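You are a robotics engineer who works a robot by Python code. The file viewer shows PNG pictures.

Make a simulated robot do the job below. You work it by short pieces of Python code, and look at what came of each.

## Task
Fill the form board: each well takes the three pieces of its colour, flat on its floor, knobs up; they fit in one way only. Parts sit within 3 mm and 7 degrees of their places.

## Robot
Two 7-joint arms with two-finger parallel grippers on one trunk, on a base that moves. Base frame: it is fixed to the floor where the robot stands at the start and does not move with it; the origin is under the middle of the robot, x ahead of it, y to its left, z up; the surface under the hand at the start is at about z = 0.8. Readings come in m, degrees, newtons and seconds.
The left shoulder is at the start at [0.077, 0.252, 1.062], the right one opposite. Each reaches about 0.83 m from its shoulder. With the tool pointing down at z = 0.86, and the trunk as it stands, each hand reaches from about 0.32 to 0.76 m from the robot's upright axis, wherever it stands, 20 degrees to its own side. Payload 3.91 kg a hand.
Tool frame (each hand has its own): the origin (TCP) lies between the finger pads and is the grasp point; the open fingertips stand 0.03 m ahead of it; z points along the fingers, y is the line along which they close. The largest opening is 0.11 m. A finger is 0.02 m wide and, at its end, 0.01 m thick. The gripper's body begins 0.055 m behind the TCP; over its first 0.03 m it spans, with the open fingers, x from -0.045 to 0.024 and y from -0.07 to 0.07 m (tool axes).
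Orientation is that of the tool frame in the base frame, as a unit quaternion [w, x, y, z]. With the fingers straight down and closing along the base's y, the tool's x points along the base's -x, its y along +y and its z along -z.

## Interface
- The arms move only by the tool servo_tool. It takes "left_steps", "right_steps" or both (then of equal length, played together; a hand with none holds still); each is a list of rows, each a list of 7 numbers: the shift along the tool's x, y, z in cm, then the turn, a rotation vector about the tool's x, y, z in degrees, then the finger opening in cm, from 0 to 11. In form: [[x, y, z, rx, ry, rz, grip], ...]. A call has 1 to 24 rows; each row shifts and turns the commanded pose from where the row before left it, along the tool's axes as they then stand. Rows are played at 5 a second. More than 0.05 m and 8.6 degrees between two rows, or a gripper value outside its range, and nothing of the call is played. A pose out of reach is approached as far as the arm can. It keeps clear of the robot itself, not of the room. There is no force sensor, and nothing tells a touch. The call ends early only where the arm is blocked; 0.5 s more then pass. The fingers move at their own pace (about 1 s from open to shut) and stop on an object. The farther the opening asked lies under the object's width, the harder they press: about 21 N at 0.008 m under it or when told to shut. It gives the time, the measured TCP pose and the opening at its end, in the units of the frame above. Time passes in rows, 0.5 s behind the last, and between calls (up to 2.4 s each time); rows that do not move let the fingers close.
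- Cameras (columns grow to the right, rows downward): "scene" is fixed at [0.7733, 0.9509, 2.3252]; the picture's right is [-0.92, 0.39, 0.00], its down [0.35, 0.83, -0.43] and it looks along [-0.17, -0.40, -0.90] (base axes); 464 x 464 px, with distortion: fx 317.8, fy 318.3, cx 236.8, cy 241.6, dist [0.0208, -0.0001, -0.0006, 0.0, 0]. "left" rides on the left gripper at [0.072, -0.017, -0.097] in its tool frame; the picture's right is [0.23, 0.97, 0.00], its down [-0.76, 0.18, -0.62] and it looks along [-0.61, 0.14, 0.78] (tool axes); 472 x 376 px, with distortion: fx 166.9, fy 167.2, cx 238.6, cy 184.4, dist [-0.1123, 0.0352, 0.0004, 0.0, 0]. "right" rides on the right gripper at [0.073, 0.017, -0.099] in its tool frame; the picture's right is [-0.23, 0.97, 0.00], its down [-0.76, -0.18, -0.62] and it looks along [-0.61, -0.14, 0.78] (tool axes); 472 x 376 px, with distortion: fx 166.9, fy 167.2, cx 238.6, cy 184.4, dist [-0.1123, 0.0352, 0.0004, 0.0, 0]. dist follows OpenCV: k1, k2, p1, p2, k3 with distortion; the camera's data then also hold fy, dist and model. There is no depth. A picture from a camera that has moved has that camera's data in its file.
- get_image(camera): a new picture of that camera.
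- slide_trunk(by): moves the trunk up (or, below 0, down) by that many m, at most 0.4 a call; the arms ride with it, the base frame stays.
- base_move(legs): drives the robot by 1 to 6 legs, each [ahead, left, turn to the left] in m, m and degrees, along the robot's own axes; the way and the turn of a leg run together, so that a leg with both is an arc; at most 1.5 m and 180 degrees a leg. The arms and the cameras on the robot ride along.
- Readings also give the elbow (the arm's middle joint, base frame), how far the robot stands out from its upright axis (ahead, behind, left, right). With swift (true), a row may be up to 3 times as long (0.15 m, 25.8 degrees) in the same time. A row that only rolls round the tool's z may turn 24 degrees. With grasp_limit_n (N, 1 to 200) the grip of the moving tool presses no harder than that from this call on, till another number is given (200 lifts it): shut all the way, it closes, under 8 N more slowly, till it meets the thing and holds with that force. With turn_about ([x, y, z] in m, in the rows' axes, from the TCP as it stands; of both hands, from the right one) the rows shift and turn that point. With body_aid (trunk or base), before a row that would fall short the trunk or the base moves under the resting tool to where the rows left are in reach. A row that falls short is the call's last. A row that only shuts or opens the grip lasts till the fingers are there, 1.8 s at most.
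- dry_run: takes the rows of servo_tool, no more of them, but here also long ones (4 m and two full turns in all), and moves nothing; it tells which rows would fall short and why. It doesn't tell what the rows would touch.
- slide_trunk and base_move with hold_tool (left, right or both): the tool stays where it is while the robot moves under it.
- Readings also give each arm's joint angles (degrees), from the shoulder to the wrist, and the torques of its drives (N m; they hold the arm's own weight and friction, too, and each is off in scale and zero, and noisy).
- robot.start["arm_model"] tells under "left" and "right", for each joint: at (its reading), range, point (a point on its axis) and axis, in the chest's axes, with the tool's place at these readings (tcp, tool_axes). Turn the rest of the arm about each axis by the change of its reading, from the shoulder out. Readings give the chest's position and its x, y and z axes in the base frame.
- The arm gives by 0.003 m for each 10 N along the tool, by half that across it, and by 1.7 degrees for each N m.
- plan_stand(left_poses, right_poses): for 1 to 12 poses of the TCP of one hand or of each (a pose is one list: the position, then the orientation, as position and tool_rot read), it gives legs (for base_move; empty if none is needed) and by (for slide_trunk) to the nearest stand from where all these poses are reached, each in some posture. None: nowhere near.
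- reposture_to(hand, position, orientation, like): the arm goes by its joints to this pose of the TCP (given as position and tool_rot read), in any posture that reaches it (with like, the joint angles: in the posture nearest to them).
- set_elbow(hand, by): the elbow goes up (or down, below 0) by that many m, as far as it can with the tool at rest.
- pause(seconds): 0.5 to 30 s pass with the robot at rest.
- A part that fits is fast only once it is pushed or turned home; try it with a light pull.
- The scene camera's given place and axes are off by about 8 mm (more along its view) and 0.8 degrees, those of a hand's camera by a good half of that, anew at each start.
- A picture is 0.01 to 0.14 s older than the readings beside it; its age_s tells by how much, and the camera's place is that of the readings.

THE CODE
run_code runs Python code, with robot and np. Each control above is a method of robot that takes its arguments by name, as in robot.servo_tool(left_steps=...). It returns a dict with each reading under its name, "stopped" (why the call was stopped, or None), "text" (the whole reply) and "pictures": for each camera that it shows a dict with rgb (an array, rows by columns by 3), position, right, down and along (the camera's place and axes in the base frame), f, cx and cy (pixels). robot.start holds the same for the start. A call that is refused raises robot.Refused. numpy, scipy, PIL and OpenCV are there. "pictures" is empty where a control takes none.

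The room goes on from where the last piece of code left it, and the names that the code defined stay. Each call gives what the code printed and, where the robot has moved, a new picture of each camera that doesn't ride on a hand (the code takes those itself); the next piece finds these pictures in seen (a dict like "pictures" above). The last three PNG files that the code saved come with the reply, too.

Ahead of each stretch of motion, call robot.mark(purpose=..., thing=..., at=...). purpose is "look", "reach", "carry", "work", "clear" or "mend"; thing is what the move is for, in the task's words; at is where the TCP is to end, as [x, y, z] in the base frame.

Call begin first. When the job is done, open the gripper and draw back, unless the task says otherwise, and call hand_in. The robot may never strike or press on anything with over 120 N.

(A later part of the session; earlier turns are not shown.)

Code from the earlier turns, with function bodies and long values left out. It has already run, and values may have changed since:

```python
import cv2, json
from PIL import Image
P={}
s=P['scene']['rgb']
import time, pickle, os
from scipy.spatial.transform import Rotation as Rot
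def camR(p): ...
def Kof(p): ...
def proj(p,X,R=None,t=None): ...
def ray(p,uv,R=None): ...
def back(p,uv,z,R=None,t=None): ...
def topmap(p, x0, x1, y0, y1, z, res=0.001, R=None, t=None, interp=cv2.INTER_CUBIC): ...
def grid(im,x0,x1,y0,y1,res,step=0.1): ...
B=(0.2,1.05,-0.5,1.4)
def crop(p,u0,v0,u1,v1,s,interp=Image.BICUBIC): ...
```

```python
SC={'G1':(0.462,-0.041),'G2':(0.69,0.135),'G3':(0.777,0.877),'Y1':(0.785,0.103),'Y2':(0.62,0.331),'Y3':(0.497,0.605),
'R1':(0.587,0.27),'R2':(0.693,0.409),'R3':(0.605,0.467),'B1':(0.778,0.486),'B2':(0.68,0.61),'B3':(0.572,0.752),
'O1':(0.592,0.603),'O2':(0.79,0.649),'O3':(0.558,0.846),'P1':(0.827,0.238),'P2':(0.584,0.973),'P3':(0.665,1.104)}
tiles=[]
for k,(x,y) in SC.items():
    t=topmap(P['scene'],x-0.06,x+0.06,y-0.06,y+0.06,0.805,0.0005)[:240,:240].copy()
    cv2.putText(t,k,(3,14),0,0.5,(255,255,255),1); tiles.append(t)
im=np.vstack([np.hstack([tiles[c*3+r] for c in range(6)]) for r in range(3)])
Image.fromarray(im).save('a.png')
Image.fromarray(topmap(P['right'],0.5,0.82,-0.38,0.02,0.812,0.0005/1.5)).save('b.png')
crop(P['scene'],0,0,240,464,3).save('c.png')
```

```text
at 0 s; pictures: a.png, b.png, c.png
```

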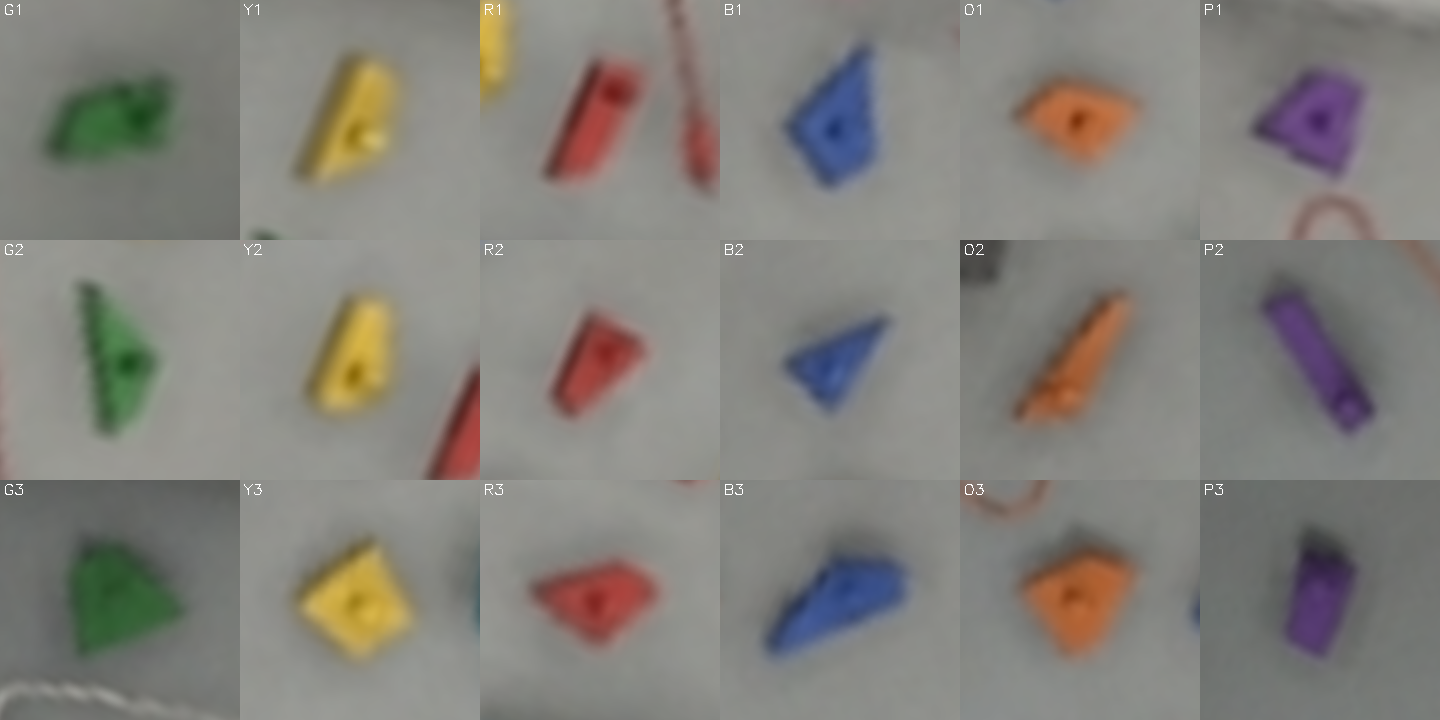

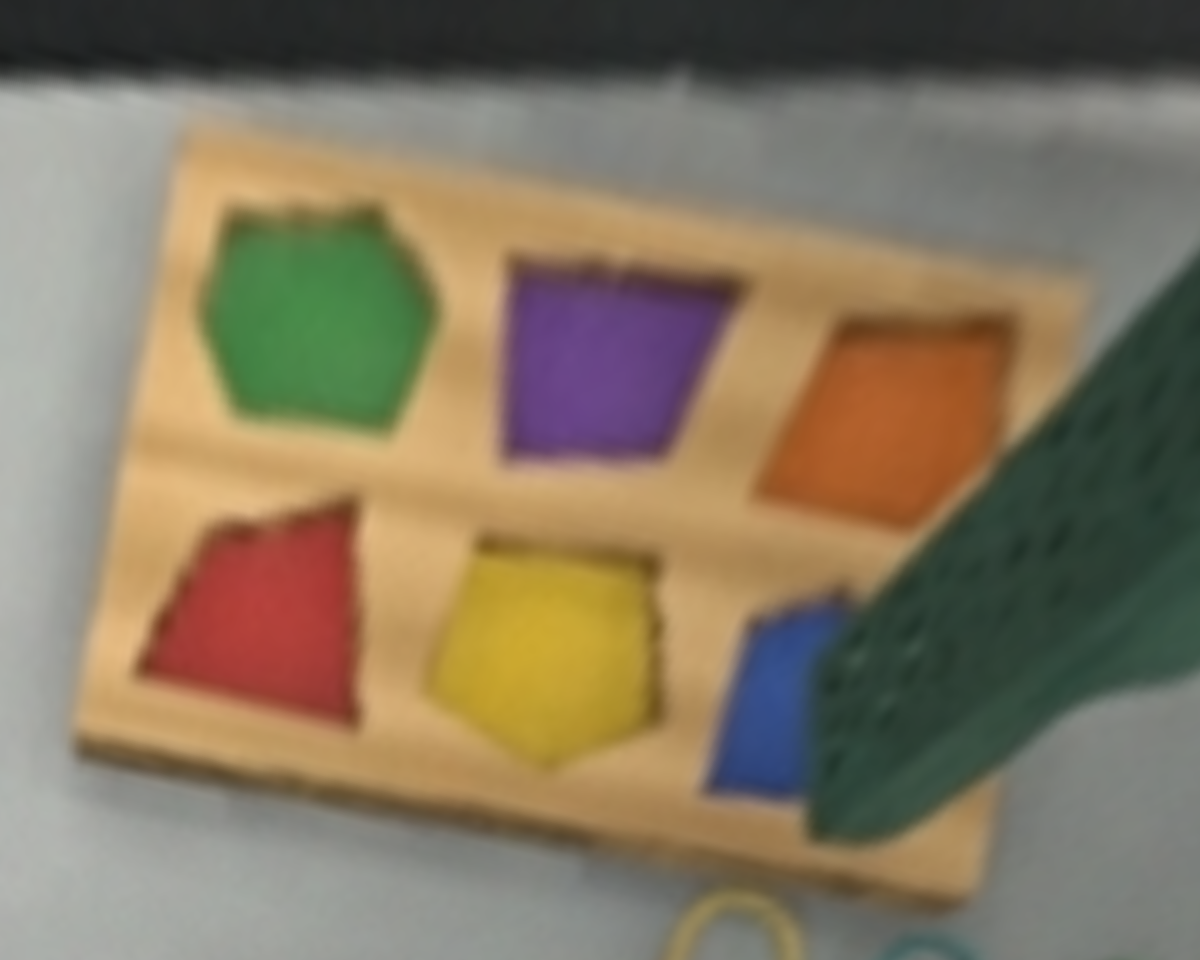

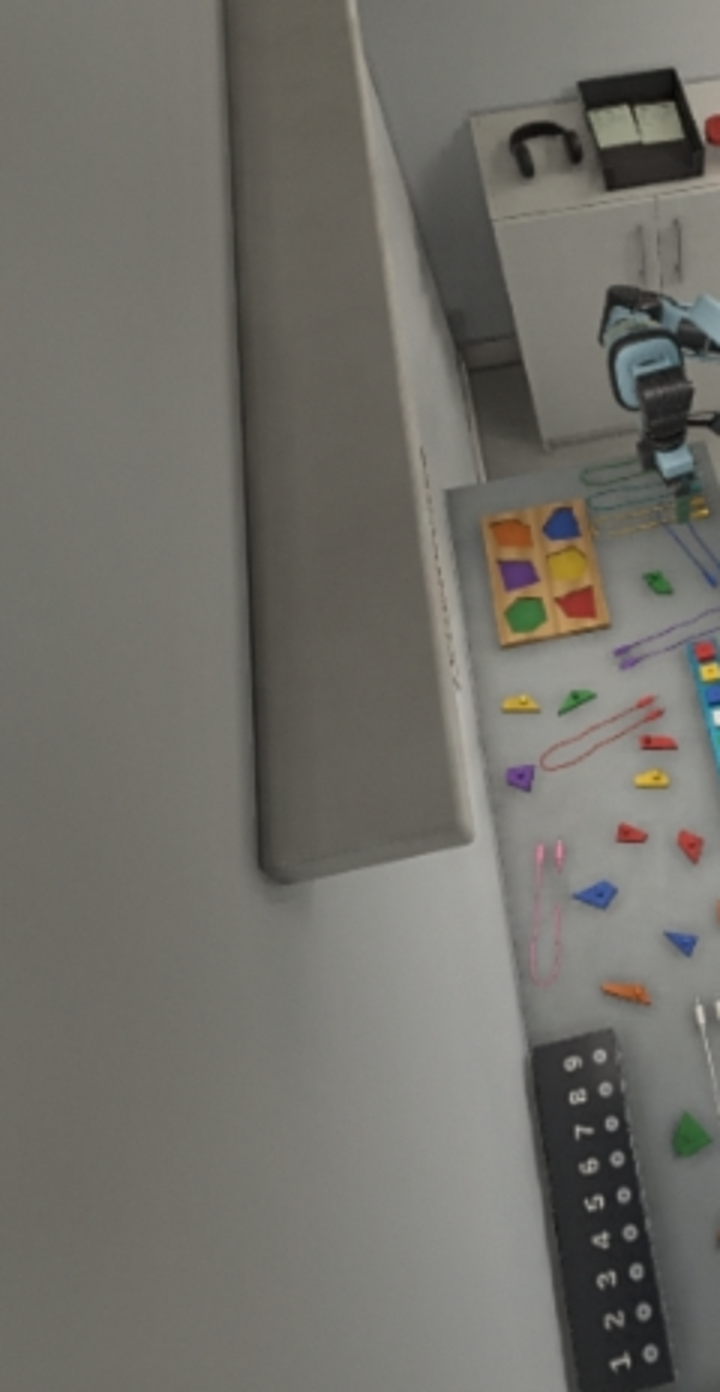

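```python
src = r'''
import numpy as np, cv2
from scipy.optimize import least_squares
from scipy.special import ndtr
YCC=np.array([[0.299,0.587,0.114],[-0.1687,-0.3313,0.5],[0.5,-0.4187,-0.0813]])
def area2(V): return 0.5*np.sum(V[:,0]*np.roll(V[:,1],-1)-V[:,1]*np.roll(V[:,0],-1))
def ccw(V):
    V=np.array(V,float); return V if area2(V)>0 else V[::-1].copy()
def sdf_convex(Q,U,Vv):
    s=1.0 if area2(Q)>0 else -1.0
    d=None
    for i in range(len(Q)):
        a=Q[i]; e=Q[(i+1)%len(Q)]-a; L=np.hypot(*e)
        if L<1e-6: continue
        di=(s/L)*(e[0]*(Vv-a[1])-e[1]*(U-a[0]))
        d=di if d is None else np.minimum(d,di)
    return d if d is not None else -np.ones_like(U)
def hull(Q):
    idx=cv2.convexHull(Q.astype(np.float32),returnPoints=False)[:,0]; return Q[idx]
CIRC=np.c_[np.cos(np.arange(16)*np.pi/8),np.sin(np.arange(16)*np.pi/8)]*1.0129
class ROI:
    def __init__(s,p,u0,v0,u1,v1,ss=3,mask=None):
        H,W=p['rgb'].shape[:2]
        u0=max(0,int(u0));v0=max(0,int(v0));u1=min(W,int(u1));v1=min(H,int(v1))
        s.p=p; s.box=(u0,v0,u1,v1); s.ss=ss
        s.I=p['rgb'][v0:v1,u0:u1].astype(float)@YCC.T
        us=u0+(np.arange((u1-u0)*ss)+0.5)/ss-0.5; vs=v0+(np.arange((v1-v0)*ss)+0.5)/ss-0.5
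        U,V=np.meshgrid(us,vs); s.U=U.astype(np.float32); s.V=V.astype(np.float32)
        s.w=np.ones(s.I.shape[:2]) if mask is None else mask[v0:v1,u0:u1].astype(float)
    def cov(s,Q): return np.clip(0.5+sdf_convex(Q,s.U,s.V)*s.ss*0.8,0,1).astype(np.float32)
    def down(s,A,sig):
        A=cv2.GaussianBlur(A,(0,0),sig*s.ss,borderType=cv2.BORDER_REPLICATE)
        return cv2.resize(A,(s.I.shape[1],s.I.shape[0]),interpolation=cv2.INTER_AREA)
def piece_layers(r,pj,V,k,z0,hp,rk,hk,campos,mmpx):
    n=len(V)
    top=pj(np.c_[V,np.full(n,z0+hp)]); bot=pj(np.c_[V,np.full(n,z0)])
    C=CIRC*rk+k
    kb=pj(np.c_[C,np.full(16,z0+hp)]); kt=pj(np.c_[C,np.full(16,z0+hp+hk)])
    sil=r.cov(hull(np.r_[top,bot])); T=np.minimum(r.cov(top),sil); KS=r.cov(hull(np.r_[kb,kt])); KT=np.minimum(r.cov(kt),KS)
    bg=(1-sil)*(1-KS); side=(sil-T)*(1-KS); Tv=T*(1-KS)
    allc=1-bg
    halo=cv2.GaussianBlur(allc,(0,0),max(0.5,7/mmpx)*r.ss)*bg
    kh=cv2.GaussianBlur(KS,(0,0),max(0.5,5/mmpx)*r.ss)*Tv
    c=top.mean(0); sc=np.abs(top-c).max(); x=((r.U-c[0])/sc).astype(np.float32); y=((r.V-c[1])/sc).astype(np.float32)
    L=[bg,bg*x,bg*y,halo, allc, side, (KS-KT), KT, kh, side*x, side*y, Tv*x, Tv*y]
    return L
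PRI=np.array([1e-3,0.05,0.05,0.1, 1e-3,0.15,0.15,0.5,0.4,0.5,0.5,1.0,1.0])
def lin_resid(r,L,sl,sc,pri=PRI,ret=False):
    out=[]; M=np.zeros_like(r.I); w=r.w.ravel()
    for chans,sig in (((0,),sl),((1,2),sc)):
        A=np.stack([r.down(l,sig).ravel() for l in L],1).astype(float); Aw=A*w[:,None]
        Y=r.I[...,list(chans)].reshape(len(w),-1)
        co=np.linalg.solve(Aw.T@Aw+np.diag(pri**2),Aw.T@(Y*w[:,None]))
        out.append(((A@co-Y)*w[:,None]).ravel()); out.append((co*pri[:,None]).ravel())
        M[...,list(chans)]=(A@co).reshape(r.I.shape[:2]+(-1,))
    if ret: return M@np.linalg.inv(YCC).T
    return np.concatenate(out)
'''
open('fitlib.py','w').write(src); exec(src)
# initial corners in the scene tiles (px in tile), knob
INIT={'G1':([(65,100),(170,80),(165,148),(50,158)],(140,118)),
'G2':([(80,42),(157,122),(115,197),(100,190)],(128,123)),
'G3':([(78,62),(120,62),(185,130),(80,178),(68,105)],(110,110)),
'Y1':([(112,55),(152,62),(152,150),(60,185)],(118,135)),
'Y2':([(112,55),(150,60),(148,158),(88,175),(68,155)],(115,135)),
'Y3':([(133,60),(175,140),(122,180),(58,126)],(120,125)),
'R1':([(115,58),(165,70),(118,175),(68,182)],(135,92)),
'R2':([(112,70),(168,110),(95,180),(72,160)],(125,115)),
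'R3':([(50,110),(145,80),(180,112),(118,168)],(118,122)),
'B1':([(150,38),(157,160),(110,190),(65,128)],(115,130)),
'B2':([(172,75),(110,175),(63,125)],(112,128)),
'B3':([(115,78),(180,80),(188,118),(45,180)],(128,105)),
'O1':([(55,115),(105,78),(182,102),(130,167)],(120,120)),
'O2':([(158,50),(172,60),(120,175),(55,180)],(103,155)),
'O3':([(60,105),(130,68),(178,85),(130,180),(105,175)],(115,118)),
'P1':([(120,67),(167,80),(140,178),(55,130)],(120,120)),
'P2':([(62,62),(95,45),(177,172),(148,195)],(148,168)),
'P3':([(103,65),(155,85),(125,180),(85,158)],(125,100))}
def tile2w(k,q):
    q=np.array(q,float); x,y=SC[k]
    return np.stack([x+0.06-q[...,1]*0.0005,y+0.06-q[...,0]*0.0005],-1)
HUE={}
def colmask(p,key):
    hsv=cv2.cvtColor(p['rgb'],cv2.COLOR_RGB2HSV); return hsv
def fit_rough(key,V0,k0,views,g,freeg=False):
    # views: list of (picture, world offset guess)
    rois=[]
    for p,off,msk in views:
        q=proj(p,np.r_[np.c_[V0+off,np.full(len(V0),0.8)],np.c_[V0+off,np.full(len(V0),0.81)],[[*(k0+off),0.84]]])
        r=ROI(p,*(q.min(0)-5),*(q.max(0)+7),ss=3,mask=msk)
        r.mmpx=1000*np.linalg.norm(p['position']-np.r_[k0,0.8])/p['f']; rois.append(r)
    n=len(V0)
    x0=np.r_[V0.ravel(),k0,np.ravel([v[1] for v in views[1:]]),g[:3] if freeg else []]*1000
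    def unpack(x):
        x=x/1000; V=x[:2*n].reshape(n,2); k=x[2*n:2*n+2]
        offs=np.r_[views[0][1],x[2*n+2:2*n+2*len(views)]].reshape(-1,2)
        gg=x[-3:] if freeg else g[:3]
        return V,k,offs,gg
    def f(x,ret=False):
        V,k,offs,gg=unpack(x); out=[]
        for r,o in zip(rois,offs):
            L=piece_layers(r,lambda X:proj(r.p,X),V+o,k+o,0.8,*gg,None,r.mmpx)
            out.append(lin_resid(r,L,g[3],g[4],ret=ret))
        if ret: return out
        return np.concatenate(out+[(x-x0)*0.5])
    def jac(x):
        f0=f(x); return np.stack([(f(x+0.15*e)-f0)/0.15 for e in np.eye(len(x))],1)
    s=least_squares(f,x0,jac,max_nfev=25,ftol=1e-4)
    return unpack(s.x),s.cost,np.sqrt(np.mean(s.fun**2)),rois,f(s.x,True)
t0=time.time()
for key in ['Y2','R3']:
  for sl,sc in [(0.3,0.6),(0.5,0.8),(0.5,1.1),(0.7,1.1)]:
    V0=ccw(tile2w(key,INIT[key][0])); k0=tile2w(key,INIT[key][1])
    res=fit_rough(key,V0,k0,[(P['scene'],np.zeros(2),None),(P['right'],np.array([0.0,-0.012]),None),(P['left'],np.array([0.003,-0.013]),None)],(0.008,0.0065,0.025,sl,sc),True)
    print(key,sl,sc,res[0][2].round(4).tolist(),res[0][3].round(4),res[1:3],time.time()-t0)
```

```text
Y2 0.3 0.6 [[0.0, 0.0], [-0.006, -0.0208], [-0.0002, -0.0172]] [0.0112 0.006  0.0158] (np.float64(358655.9446862694), np.float64(9.688365131339484)) 3.870492458343506
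Y2 0.5 0.8 [[0.0, 0.0], [-0.0063, -0.021], [-0.0004, -0.0173]] [0.0112 0.006  0.0159] (np.float64(350038.4264930568), np.float64(9.571265041623555)) 7.076365947723389
Y2 0.5 1.1 [[0.0, 0.0], [-0.0064, -0.021], [-0.0005, -0.0173]] [0.0113 0.006  0.0158] (np.float64(346795.31682630576), np.float64(9.526822927774768)) 10.16277289390564
Y2 0.7 1.1 [[0.0, 0.0], [-0.0062, -0.0209], [-0.0003, -0.0174]] [0.0109 0.0061 0.016 ] (np.float64(345113.199713783), np.float64(9.5036901015689)) 13.01258659362793
R3 0.3 0.6 [[0.0, 0.0], [-0.0063, -0.0206], [-0.0001, -0.0192]] [0.0092 0.0051 0.0152] (np.float64(42458.07911517255), np.float64(3.1009176032137784)) 18.115068435668945
R3 0.5 0.8 [[0.0, 0.0], [-0.0063, -0.0205], [-0.0, -0.019]] [0.0093 0.0052 0.0153] (np.float64(36206.041696558976), np.float64(2.863522362548454)) 22.03161358833313
R3 0.5 1.1 [[0.0, 0.0], [-0.0065, -0.0207], [-0.0003, -0.0192]] [0.0094 0.0052 0.0153] (np.float64(33909.188309328914), np.float64(2.7712056290552103)) 26.37834644317627
R3 0.7 1.1 [[0.0, 0.0], [-0.0064, -0.0205], [0.0, -0.0191]] [0.0094 0.0054 0.0155] (np.float64(32396.181518002148), np.float64(2.708675423459797)) 29.61855721473694
at 0 s; pictures: none, as the robot has not moved
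```

```python
HUES={'R':1,'O':12,'Y':24,'G':61,'B':111,'P':137}
def hue_mask(p,c,tol=9,smin=70):
    h=cv2.cvtColor(p['rgb'],cv2.COLOR_RGB2HSV).astype(int)
    d=np.abs((h[...,0]-HUES[c]+90)%180-90)
    return (d<=tol)&(h[...,1]>smin)
def other_mask(p,c,V,k,extra=None):
    h=cv2.cvtColor(p['rgb'],cv2.COLOR_RGB2HSV).astype(int)
    own=np.zeros(h.shape[:2],np.uint8)
    q=proj(p,np.r_[np.c_[V,np.full(len(V),0.8)],np.c_[V,np.full(len(V),0.81)],np.c_[CIRC*0.006+k,np.full(16,0.826)]])
    cv2.fillConvexPoly(own,np.round(hull(q)).astype(np.int32),1)
    near=cv2.dilate(own,np.ones((5,5),np.uint8))>0
    bad=((h[...,1]>50)|(h[...,2]<60))&~near
    bad=cv2.dilate(bad.astype(np.uint8),np.ones((3,3),np.uint8))>0
    return (~bad)&(cv2.dilate(own,cv2.getStructuringElement(2,(11,11)))>0)
VIS={'right':['G1','R1','R2','R3','Y2','B1'],'left':['G1','R1','R2','R3','Y2','B2','B3','O3','P2','P3']}
def find_off(p,key,V0):
    m=hue_mask(p,key[0]).astype(np.uint8); n,lab,st,cen=cv2.connectedComponentsWithStats(m)
    c=V0.mean(0); w=back(p,cen[1:],0.808)[:,:2]; d=np.linalg.norm(w-(c+[0,-0.02]),axis=1)+(st[1:,4]<15)
    ms=hue_mask(P['scene'],key[0]).astype(np.uint8); n2,l2,st2,cen2=cv2.connectedComponentsWithStats(ms)
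    w2=back(P['scene'],cen2[1:],0.808)[:,:2]; d2=np.linalg.norm(w2-c,axis=1)+(st2[1:,4]<15)
    return w[d.argmin()]-w2[d2.argmin()]
RG={}; tiles=[]
G0=(0.0093,0.0057,0.016,0.6,1.1)
for key in SC:
    V0=ccw(tile2w(key,INIT[key][0])); k0=tile2w(key,INIT[key][1])
    views=[(P['scene'],np.zeros(2),other_mask(P['scene'],key[0],V0,k0))]
    for c in VIS:
        if key in VIS[c]:
            o=find_off(P[c],key,V0); views.append((P[c],o,other_mask(P[c],key[0],V0+o,k0+o)))
    res=fit_rough(key,V0,k0,views,G0)
    V,k,offs,_=res[0]; RG[key]=(V,k,offs)
    E=np.linalg.norm(np.roll(V,-1,0)-V,axis=1)*1000
    print(key,'rms %.2f'%res[2],'edges',E.round(1),'area %.0f'%(area2(V)*1e6),'knob',k.round(4),offs[1:].round(4).tolist())
    x,y=SC[key]
    t=topmap(P['scene'],x-0.06,x+0.06,y-0.06,y+0.06,0.8093,0.0005)[:240,:240].copy()
    w2t=lambda W:np.stack([(y+0.06-W[...,1])/0.0005,(x+0.06-W[...,0])/0.0005],-1)
    cv2.polylines(t,[np.round(w2t(V)*16).astype(np.int32)],True,(255,255,255),1,cv2.LINE_AA,4)
    cv2.circle(t,tuple(np.round(w2t(k)).astype(int).tolist()),11,(255,255,255),1)
    cv2.putText(t,key,(3,14),0,0.5,(255,255,255),1); tiles.append(t)
im=np.vstack([np.hstack([tiles[c*3+r] for c in range(6)]) for r in range(3)])
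Image.fromarray(im).save('a.png')
```

```text
G1 rms 2.05 edges [52.5 31.3 45.  31.7] area 1392 knob [ 0.4634 -0.0464] [[-0.0085, -0.0223], [0.0002, -0.0117]]
G2 rms 1.56 edges [16.7 30.2 48.1 75.8] area 1160 knob [0.6885 0.1333] []
G3 rms 2.26 edges [37.5 59.9 38.5 27.9 26.6] area 2200 knob [0.783  0.8816] []
Y1 rms 1.97 edges [37.8 41.2 21.3 68.9] area 1396 knob [0.7767 0.1075] []
Y2 rms 2.33 edges [11.1 27.4 47.7 15.2 55.7] area 1386 knob [0.6125 0.3352] [[-0.005, -0.0191], [0.0009, -0.0168]]
Y3 rms 2.60 edges [41.9 35.3 45.3 48.5] area 1801 knob [0.4947 0.6058] []
R1 rms 2.35 edges [25.4 52.4 21.8 63.3] area 1180 knob [0.6021 0.2653] [[-0.0063, -0.0191], [0.0001, -0.0152]]
R2 rms 2.10 edges [14.1 51.8 31.5 43.6] area 1033 knob [0.6974 0.4072] [[-0.0065, -0.0204], [-0.0018, -0.0182]]
R3 rms 2.05 edges [42.  21.8 49.  42.5] area 1298 knob [0.6037 0.4693] [[-0.006, -0.0199], [0.0003, -0.0185]]
B1 rms 2.03 edges [36.9 25.3 58.  57.1] area 1642 knob [0.7729 0.4885] [[-0.0063, -0.0212]]
B2 rms 1.57 edges [33.5 54.9 56.5] area 888 knob [0.6757 0.6158] [[-0.0013, -0.0212]]
B3 rms 2.51 edges [71.1 18.7 33.2 55.8] area 1305 knob [0.5774 0.7485] [[0.0006, -0.0251]]
O1 rms 1.96 edges [41.5 42.9 29.7 42.5] area 1427 knob [0.5904 0.6029] []
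O2 rms 2.08 edges [32.  60.8 13.1 78.7] area 1370 knob [0.7748 0.6602] []
O3 rms 2.05 edges [12.6 43.6 26.5 38.1 41.5] area 1656 knob [0.5598 0.8477] [[0.0014, -0.0255]]
P1 rms 3.23 edges [47.4 45.8 24.1 43.9] area 1545 knob [0.8266 0.2395] []
P2 rms 2.17 edges [19.8 67.9 19.  77.9] area 1359 knob [0.5655 0.9582] [[0.0007, -0.0285]]
P3 rms 1.75 edges [20.2 47.5 28.7 49.5] area 1157 knob [0.6751 1.1007] [[-0.0015, -0.0324]]
at 0 s; pictures: a.png
```

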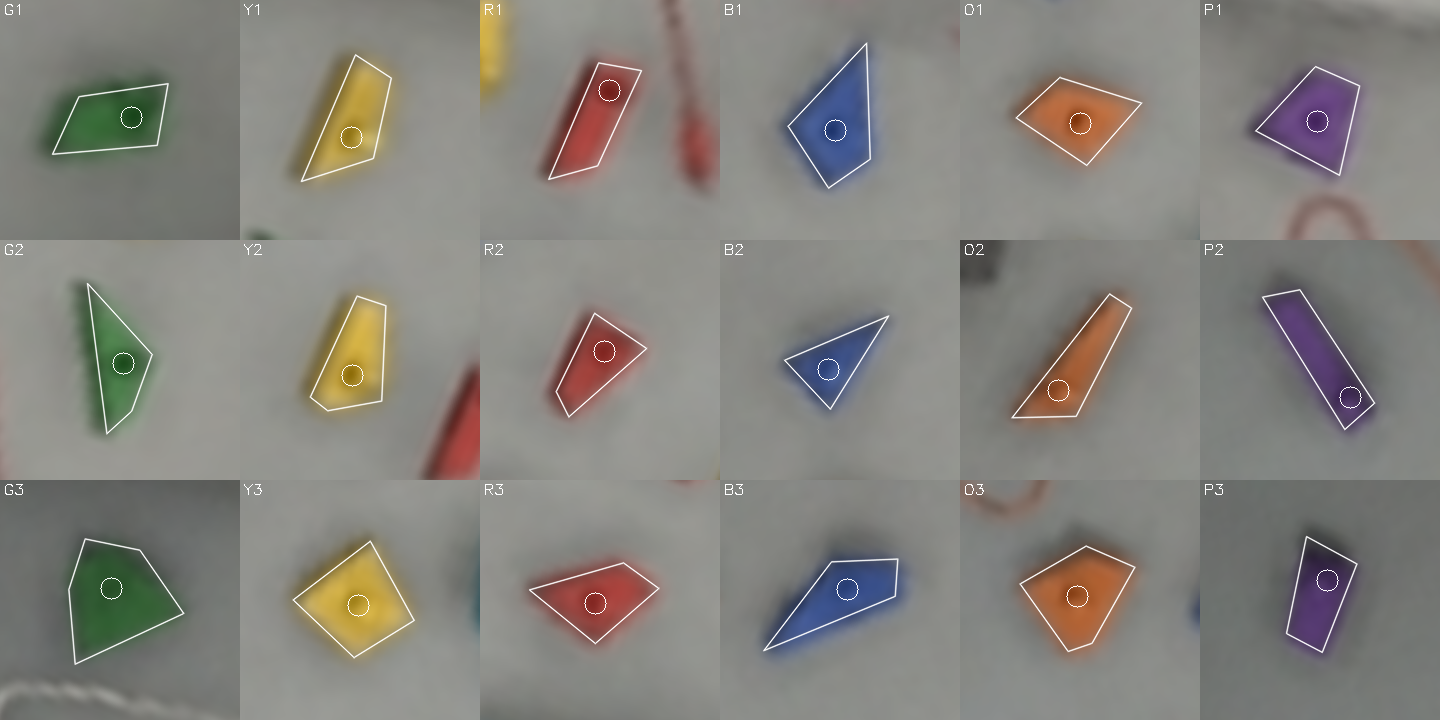

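```python
Image.fromarray(topmap(P['scene'],0.5+0.006,0.82+0.006,-0.38+0.022,0.02+0.022,0.812,0.0005/1.5)).save('a.png')
Image.fromarray(topmap(P['left'],0.5+0.006,0.82+0.006,-0.38+0.008,0.02+0.008,0.812,0.0005/1.5)).save('b.png')
```

```text
at 0 s; pictures: a.png, b.png
```

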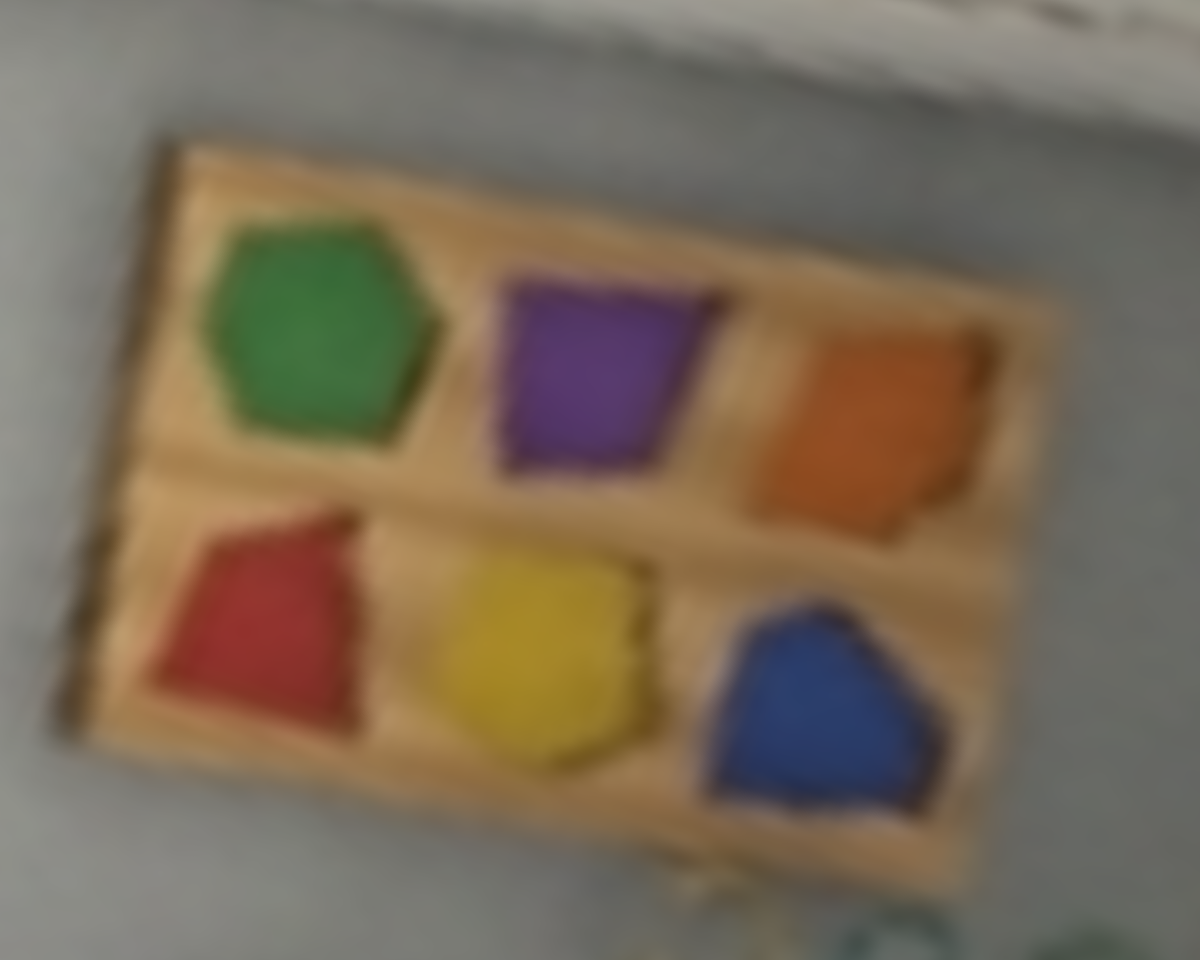

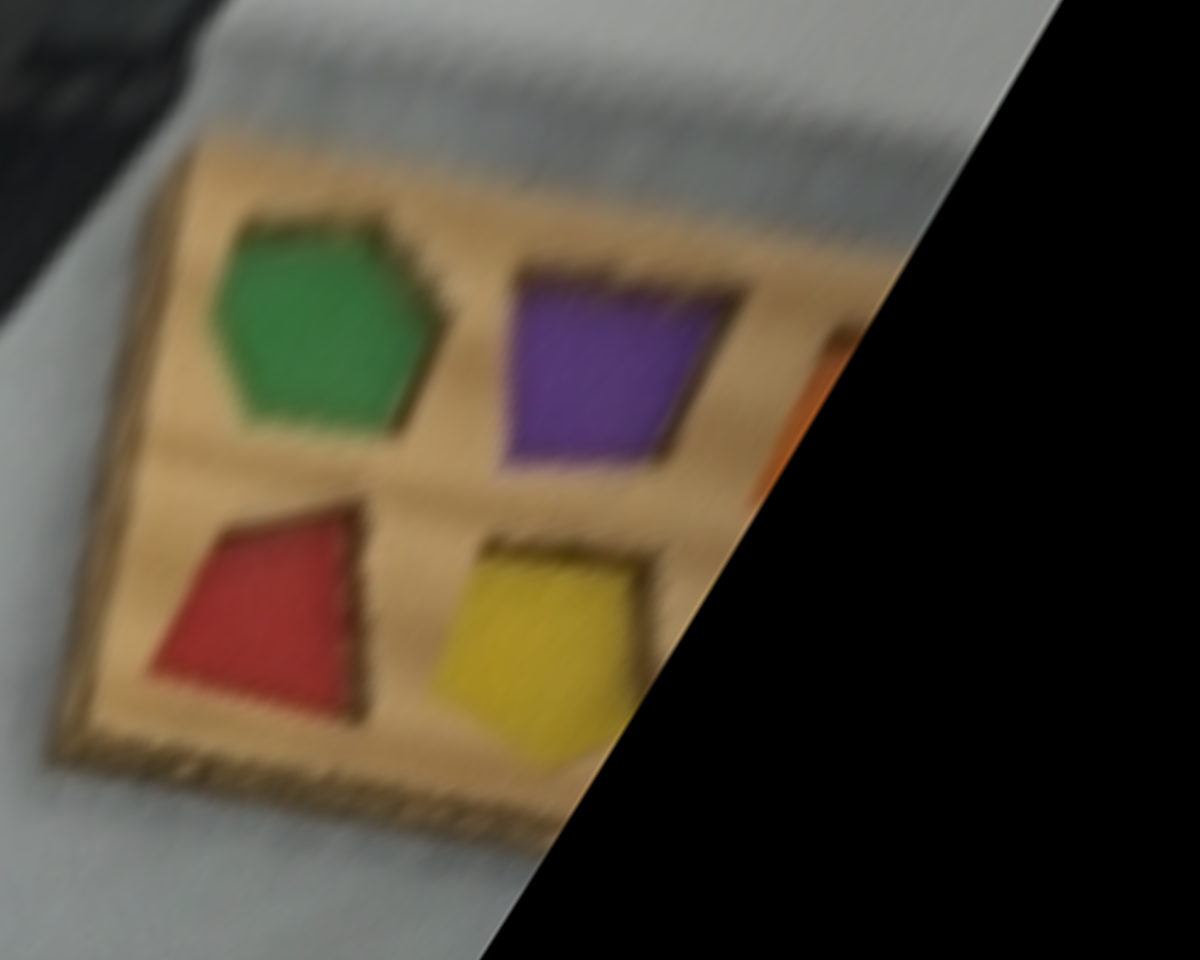

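```python
WPX={'G':[(222,205),(382,203),(442,312),(392,437),(238,415),(198,315)],
'P':[(505,255),(752,275),(668,460),(500,465)],
'O':[(835,318),(1020,312),(992,470),(908,530),(752,497)],
'R':[(205,527),(362,492),(360,727),(135,677)],
'Y':[(475,537),(662,550),(665,720),(548,772),(425,692)],
'B':[(748,615),(843,582),(970,715),(935,805),(703,795)]}
W0={c:ccw(np.array([[0.82-v/3000,0.02-u/3000] for u,v in q])) for c,q in WPX.items()}
def R2(a): return np.array([[np.cos(a),-np.sin(a)],[np.sin(a),np.cos(a)]])
def inter(A,B):
    a,_=cv2.intersectConvexConvex((A*1000).astype(np.float32),(B*1000).astype(np.float32)); return max(a,0)
def normals(V):
    e=np.roll(V,-1,0)-V; n=np.c_[e[:,1],-e[:,0]]; return n/np.linalg.norm(n,axis=1)[:,None]
def sep(A,B):
    # separation of two convex polygons (negative: depth of overlap)
    na=normals(A); nb=normals(B)
    s1=((B[None]-A[:,None])*na[:,None]).sum(-1).min(1).max(); s2=((A[None]-B[:,None])*nb[:,None]).sum(-1).min(1).max()
    return max(s1,s2)
def inside(A,W): return -((A[None]-W[:,None])*normals(W)[:,None]).sum(-1)
def place(S,q): return S@R2(q[2]).T+q[:2]
from scipy.optimize import minimize
def solve(W,S,keep=40):
    C=[]
    for s in S:
        c=[]
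        for i in range(len(s)):
            for j in range(len(W)):
                e=s[(i+1)%len(s)]-s[i]; f=W[(j+1)%len(W)]-W[j]
                a=np.arctan2(f[1],f[0])-np.arctan2(e[1],e[0]); Rm=R2(a)
                t0=W[j]-Rm@s[i]; t1=W[(j+1)%len(W)]-Rm@s[(i+1)%len(s)]
                for u in np.linspace(0,1,max(2,int(np.linalg.norm(t1-t0)/0.004)+1)):
                    q=np.r_[t0+(t1-t0)*u,a]; A=place(s,q); out=area2(A)*1e6-inter(A,W)
                    if out<160: c.append((q,A,out))
        C.append(c)
    O={(a,b):np.array([[inter(x[1],y[1]) for y in C[b]] for x in C[a]]) for a,b in((0,1),(0,2),(1,2))}
    o=[np.array([x[2] for x in c]) for c in C]
    T=O[0,1][:,:,None]+O[0,2][:,None,:]+O[1,2][None]+o[0][:,None,None]+o[1][None,:,None]+o[2][None,None,:]
    sols=[]; starts=[]
    for idx in np.argsort(T.ravel())[:3000]:
        ii=np.unravel_index(idx,T.shape); q0=np.array([C[k][ii[k]][0] for k in range(3)])
        if any(np.all(np.abs((q0[:,2]-s[:,2]+np.pi)%(2*np.pi)-np.pi)<0.3) and np.abs(q0[:,:2]-s[:,:2]).max()<0.012 for s in starts): continue
        starts.append(q0)
        def f(x):
            q=q0+x.reshape(3,3)*[1e-3,1e-3,0.03]; A=[place(S[k],q[k]) for k in range(3)]
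            r=[np.minimum(inside(a,W).ravel()-0.001,0) for a in A]+[[min(sep(A[a],A[b])-0.001,0)*1.5 for a,b in((0,1),(0,2),(1,2))]]
            return np.r_[np.concatenate(r)*1000,x*0.01]
        s=least_squares(f,np.zeros(9)); q=q0+s.x.reshape(3,3)*[1e-3,1e-3,0.03]
        if not any(np.all(np.abs((q[:,2]-z[1][:,2]+np.pi)%(2*np.pi)-np.pi)<0.3) for z in sols): sols.append((s.cost,q))
        if len(starts)>=keep: break
    return sorted(sols,key=lambda z:z[0])
COL={'G':(60,160,70),'Y':(220,190,40),'R':(200,50,50),'B':(60,90,200),'O':(220,120,50),'P':(130,70,170)}
SOL={}; rows=[]
def draw_sol(W,S,q,names,txt=''):
    t=np.full((240,240,3),40,np.uint8); c=(W.max(0)+W.min(0))/2
    w2t=lambda X:np.round(np.stack([120-(X[...,1]-c[1])/0.0004,120-(X[...,0]-c[0])/0.0004],-1)*16).astype(np.int32)
    for s,qq,nm in zip(S,q,names):
        cv2.fillPoly(t,[w2t(place(s,qq))],COL[nm[0]],cv2.LINE_AA,4)
    for s,qq,nm in zip(S,q,names):
        cv2.polylines(t,[w2t(place(s,qq))],True,(0,0,0),1,cv2.LINE_AA,4)
        kk=(w2t(qq[:2])//16).tolist(); cv2.circle(t,kk,14,(255,255,255),1); cv2.putText(t,nm,(kk[0]-10,kk[1]+4),0,0.4,(255,255,255),1)
    cv2.polylines(t,[w2t(W)],True,(255,255,255),1,cv2.LINE_AA,4); cv2.putText(t,txt,(2,12),0,0.45,(255,255,0),1)
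    return t
for c in 'GYRBOP':
    names=[c+str(i) for i in (1,2,3)]; S=[RG[n][0]-RG[n][1] for n in names]
    sols=solve(W0[c],S); SOL[c]=sols
    print(c,'well area %.0f pieces %.0f'%(area2(W0[c])*1e6,sum(area2(s) for s in S)*1e6),[round(s[0],1) for s in sols[:4]],np.degrees((sols[0][1][:,2]+np.pi)%(2*np.pi)-np.pi).round(0))
    rows.append(np.vstack([draw_sol(W0[c],S,s[1],names,'%.1f'%s[0]) for s in (sols+sols+sols)[:3]]))
Image.fromarray(np.hstack(rows)).save('a.png')
```

```text
G well area 4955 pieces 4752 [np.float64(48.8), np.float64(74.0), np.float64(75.4), np.float64(85.7)] [  69.   46. -131.]
Y well area 4784 pieces 4582 [np.float64(7.8), np.float64(25.9), np.float64(38.4), np.float64(40.6)] [-52.   7.  58.]
R well area 4115 pieces 3511 [np.float64(28.0), np.float64(32.0), np.float64(32.1), np.float64(35.0)] [100. 101. 126.]
B well area 4584 pieces 3835 [np.float64(2.0), np.float64(7.4), np.float64(9.0), np.float64(15.9)] [164. 153. -99.]
O well area 4551 pieces 4453 [np.float64(16.9), np.float64(78.6), np.float64(82.1), np.float64(88.4)] [-176. -179.   24.]
P well area 4591 pieces 4062 [np.float64(8.7), np.float64(16.1), np.float64(54.5), np.float64(68.8)] [-158.   52. -158.]
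at 0 s; pictures: a.png
```

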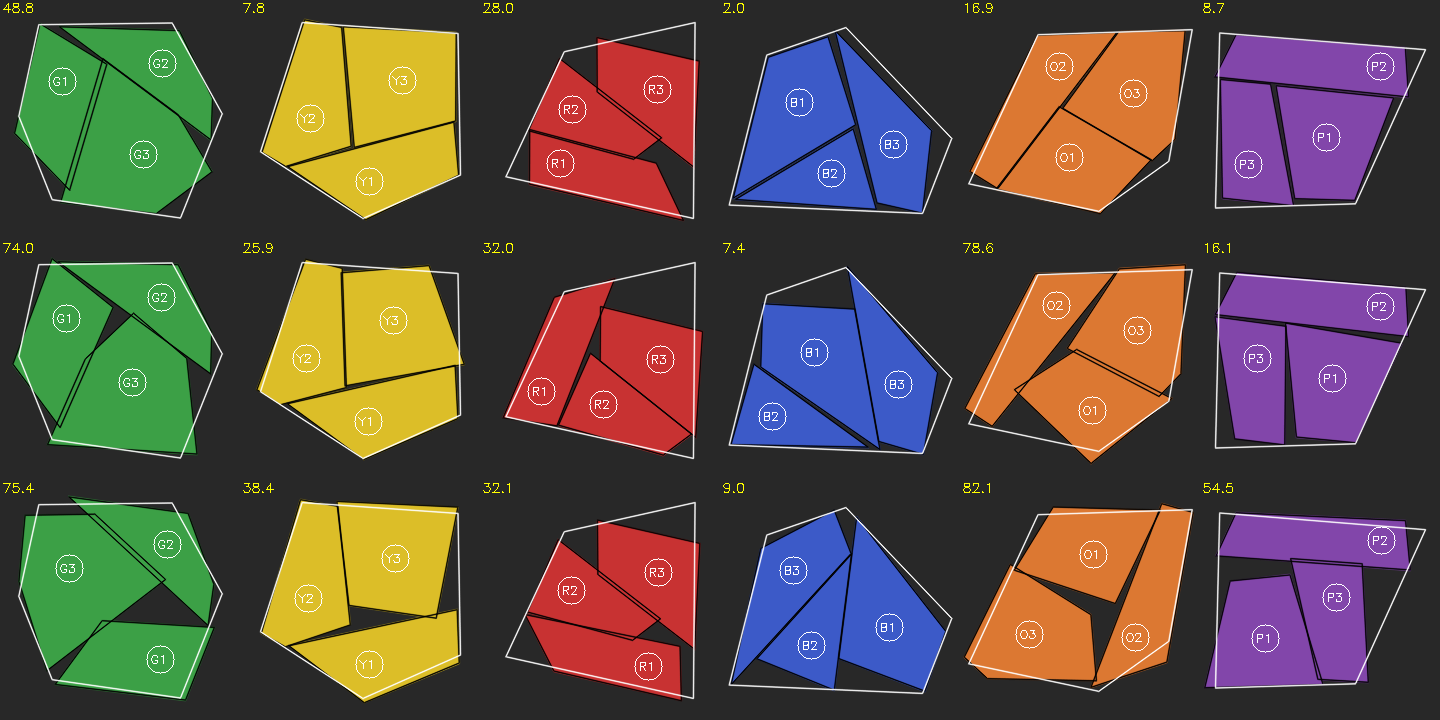

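```python
def solve(W,S,keep=40,m=0.0008):
    c0=W.mean(0); gx,gy=np.meshgrid(np.arange(-0.07,0.07,0.001)+c0[0],np.arange(-0.07,0.07,0.001)+c0[1])
    ras=lambda A:np.clip(0.5+sdf_convex(A,gx,gy)*1000,0,1).ravel().astype(np.float32)
    Wm=ras(W); C=[]; Ms=[]
    for s in S:
        c=[]; M=[]
        for i in range(len(s)):
            for j in range(len(W)):
                e=s[(i+1)%len(s)]-s[i]; f=W[(j+1)%len(W)]-W[j]
                a=np.arctan2(f[1],f[0])-np.arctan2(e[1],e[0]); Rm=R2(a)
                t0=W[j]-Rm@s[i]; t1=W[(j+1)%len(W)]-Rm@s[(i+1)%len(s)]
                for u in np.linspace(0,1,max(2,int(np.linalg.norm(t1-t0)/0.004)+1)):
                    q=np.r_[t0+(t1-t0)*u,a]; A=place(s,q); mm=ras(A); out=area2(A)*1e6-mm@Wm
                    if out<220: c.append((q,A,out)); M.append(mm)
        C.append(c); Ms.append(np.array(M))
    O={(a,b):Ms[a]@Ms[b].T for a,b in((0,1),(0,2),(1,2))}
    o=[np.array([x[2] for x in c]) for c in C]
    T=O[0,1][:,:,None]+O[0,2][:,None,:]+O[1,2][None]+o[0][:,None,None]+o[1][None,:,None]+o[2][None,None,:]
    sols=[]; starts=[]
    for idx in np.argsort(T.ravel())[:6000]:
        ii=np.unravel_index(idx,T.shape); q0=np.array([C[k][ii[k]][0] for k in range(3)])
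        if any(np.all(np.abs((q0[:,2]-s[:,2]+np.pi)%(2*np.pi)-np.pi)<0.3) and np.abs(q0[:,:2]-s[:,:2]).max()<0.012 for s in starts): continue
        starts.append(q0)
        def f(x):
            q=q0+x.reshape(3,3)*[1e-3,1e-3,0.03]; A=[place(S[k],q[k]) for k in range(3)]
            r=[np.minimum(inside(a,W).ravel()-m,0) for a in A]+[[min(sep(A[a],A[b])-m,0)*1.5 for a,b in((0,1),(0,2),(1,2))]]
            return np.r_[np.concatenate(r)*1000,x*0.01]
        s=least_squares(f,np.zeros(9)); q=q0+s.x.reshape(3,3)*[1e-3,1e-3,0.03]
        sols.append((s.cost,q))
        if len(starts)>=keep: break
    out=[]
    for cst,q in sorted(sols,key=lambda z:z[0]):
        if not any(np.all(np.abs((q[:,2]-z[1][:,2]+np.pi)%(2*np.pi)-np.pi)<0.3) for z in out): out.append((float(cst),q))
    return out
rows=[]
for c in 'GYRBOP':
    names=[c+str(i) for i in (1,2,3)]; S=[RG[n][0]-RG[n][1] for n in names]
    sols=solve(W0[c],S); SOL[c]=sols
    print(c,[round(s[0],1) for s in sols[:4]],np.degrees((sols[0][1][:,2]+np.pi)%(2*np.pi)-np.pi).round(0))
    rows.append(np.vstack([draw_sol(W0[c],S,s[1],names,'%.1f'%s[0]) for s in (sols+sols+sols)[:3]]))
Image.fromarray(np.hstack(rows)).save('a.png')
```

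```text
G [25.5, 33.0, 42.0, 45.3] [-117. -139.   43.]
Y [5.3, 20.9, 32.0, 35.1] [-52.   7.  58.]
R [0.0, 8.2, 10.4, 15.5] [180. -56.  49.]
B [1.2, 5.2, 6.7, 12.8] [164. 153. -98.]
O [13.3, 69.8, 73.5, 79.3] [-176. -179.   25.]
P [1.8, 6.8, 8.5, 12.5] [-156. -127. -156.]
at 0 s; pictures: a.png
```

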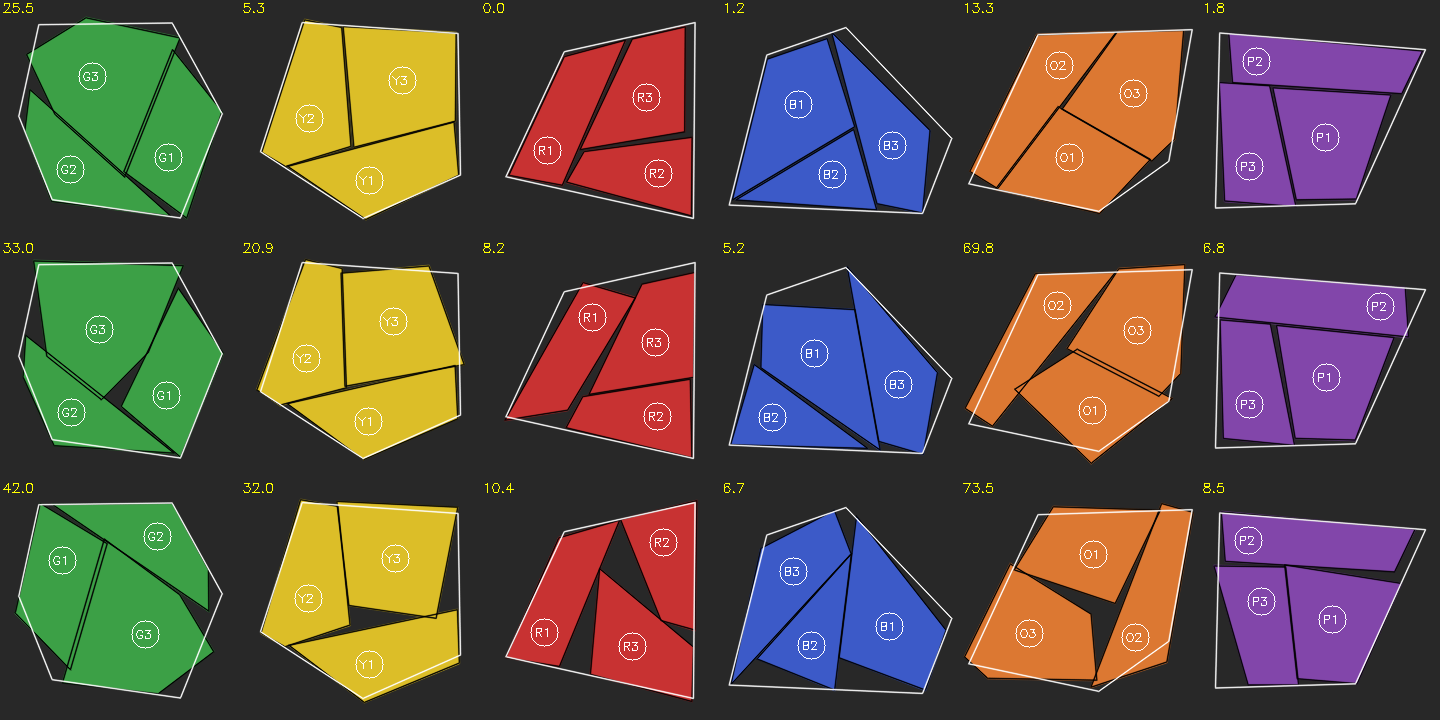

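```python
g=lambda a,gam:(255*(a/255.)**gam).astype(np.uint8)
crop(g(P['left']['rgb'],0.55),0,0,472,200,3).save('a.png')
crop(g(P['scene']['rgb'],0.7),235,150,335,270,10).save('b.png')
s=P['scene']
for nm,uv,zs in [('left toe',[(272.5,250.5),(278,257)],[0.0,0.03]),('left heel',[(293,240),(297,247)],[0.0,0.03]),('right toe',[(262,229),(265,233)],[0.0]),('knee',[(257,198)],[0.35,0.45,0.55]),
   ('cabinet top front',[(164,73),(270,56)],[0.8,0.9,1.0,1.1]),('cabinet foot',[(181,148)],[0.0])]:
    for z in zs: print(nm,z,back(s,np.array(uv,float),z).round(3).tolist())
def quat(psi,tilt=0):
    M=Rot.from_euler('z',psi,degrees=True).as_matrix()@np.diag([-1.,1,-1])
    q=Rot.from_matrix(M).as_quat(); return [q[3],q[0],q[1],q[2]]
for h,pp in [('right',(0.70,-0.11,0.85)),('right',(0.70,-0.3,0.85)),('left',(0.70,-0.11,0.85)),('left',(0.67,1.07,0.85))]:
    r=robot.plan_stand(**{h+'_poses':[list(pp)+quat(-20)]}); print(h,pp,r['text'])
```

```text
left toe 0.0 [[0.103, 0.11, 0.0], [0.087, 0.178, 0.0]]
left toe 0.03 [[0.111, 0.121, 0.03], [0.096, 0.188, 0.03]]
left heel 0.0 [[-0.091, 0.092, 0.0], [-0.092, 0.16, 0.0]]
left heel 0.03 [[-0.08, 0.103, 0.03], [-0.081, 0.17, 0.03]]
right toe 0.0 [[0.097, -0.099, 0.0], [0.09, -0.056, 0.0]]
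knee 0.35 [[0.123, -0.189, 0.35]]
knee 0.45 [[0.156, -0.131, 0.45]]
knee 0.55 [[0.189, -0.074, 0.55]]
cabinet top front 0.8 [[0.44, -1.137, 0.8], [-0.329, -1.007, 0.8]]
cabinet top front 0.9 [[0.461, -1.0, 0.9], [-0.256, -0.879, 0.9]]
cabinet top front 1.0 [[0.483, -0.863, 1.0], [-0.184, -0.751, 1.0]]
cabinet top front 1.1 [[0.505, -0.726, 1.1], [-0.112, -0.622, 1.1]]
cabinet foot 0.0 [[0.434, -1.179, 0.0]]
right (0.7, -0.11, 0.85) legs: [[0.15, 0.0, 0.0]]
by: 0.0
right (0.7, -0.3, 0.85) legs: [[0.15, 0.0, 0.0]]
by: 0.0
left (0.7, -0.11, 0.85) legs: [[0.075, 0.0, 0.0], [0.0, 0.0, -30.0]]
by: -0.1
left (0.67, 1.07, 0.85) legs: [[0.3, 0.375, 0.0], [0.0, 0.0, -15.0]]
by: 0.1
at 0 s; pictures: scene, a.png, b.png
```

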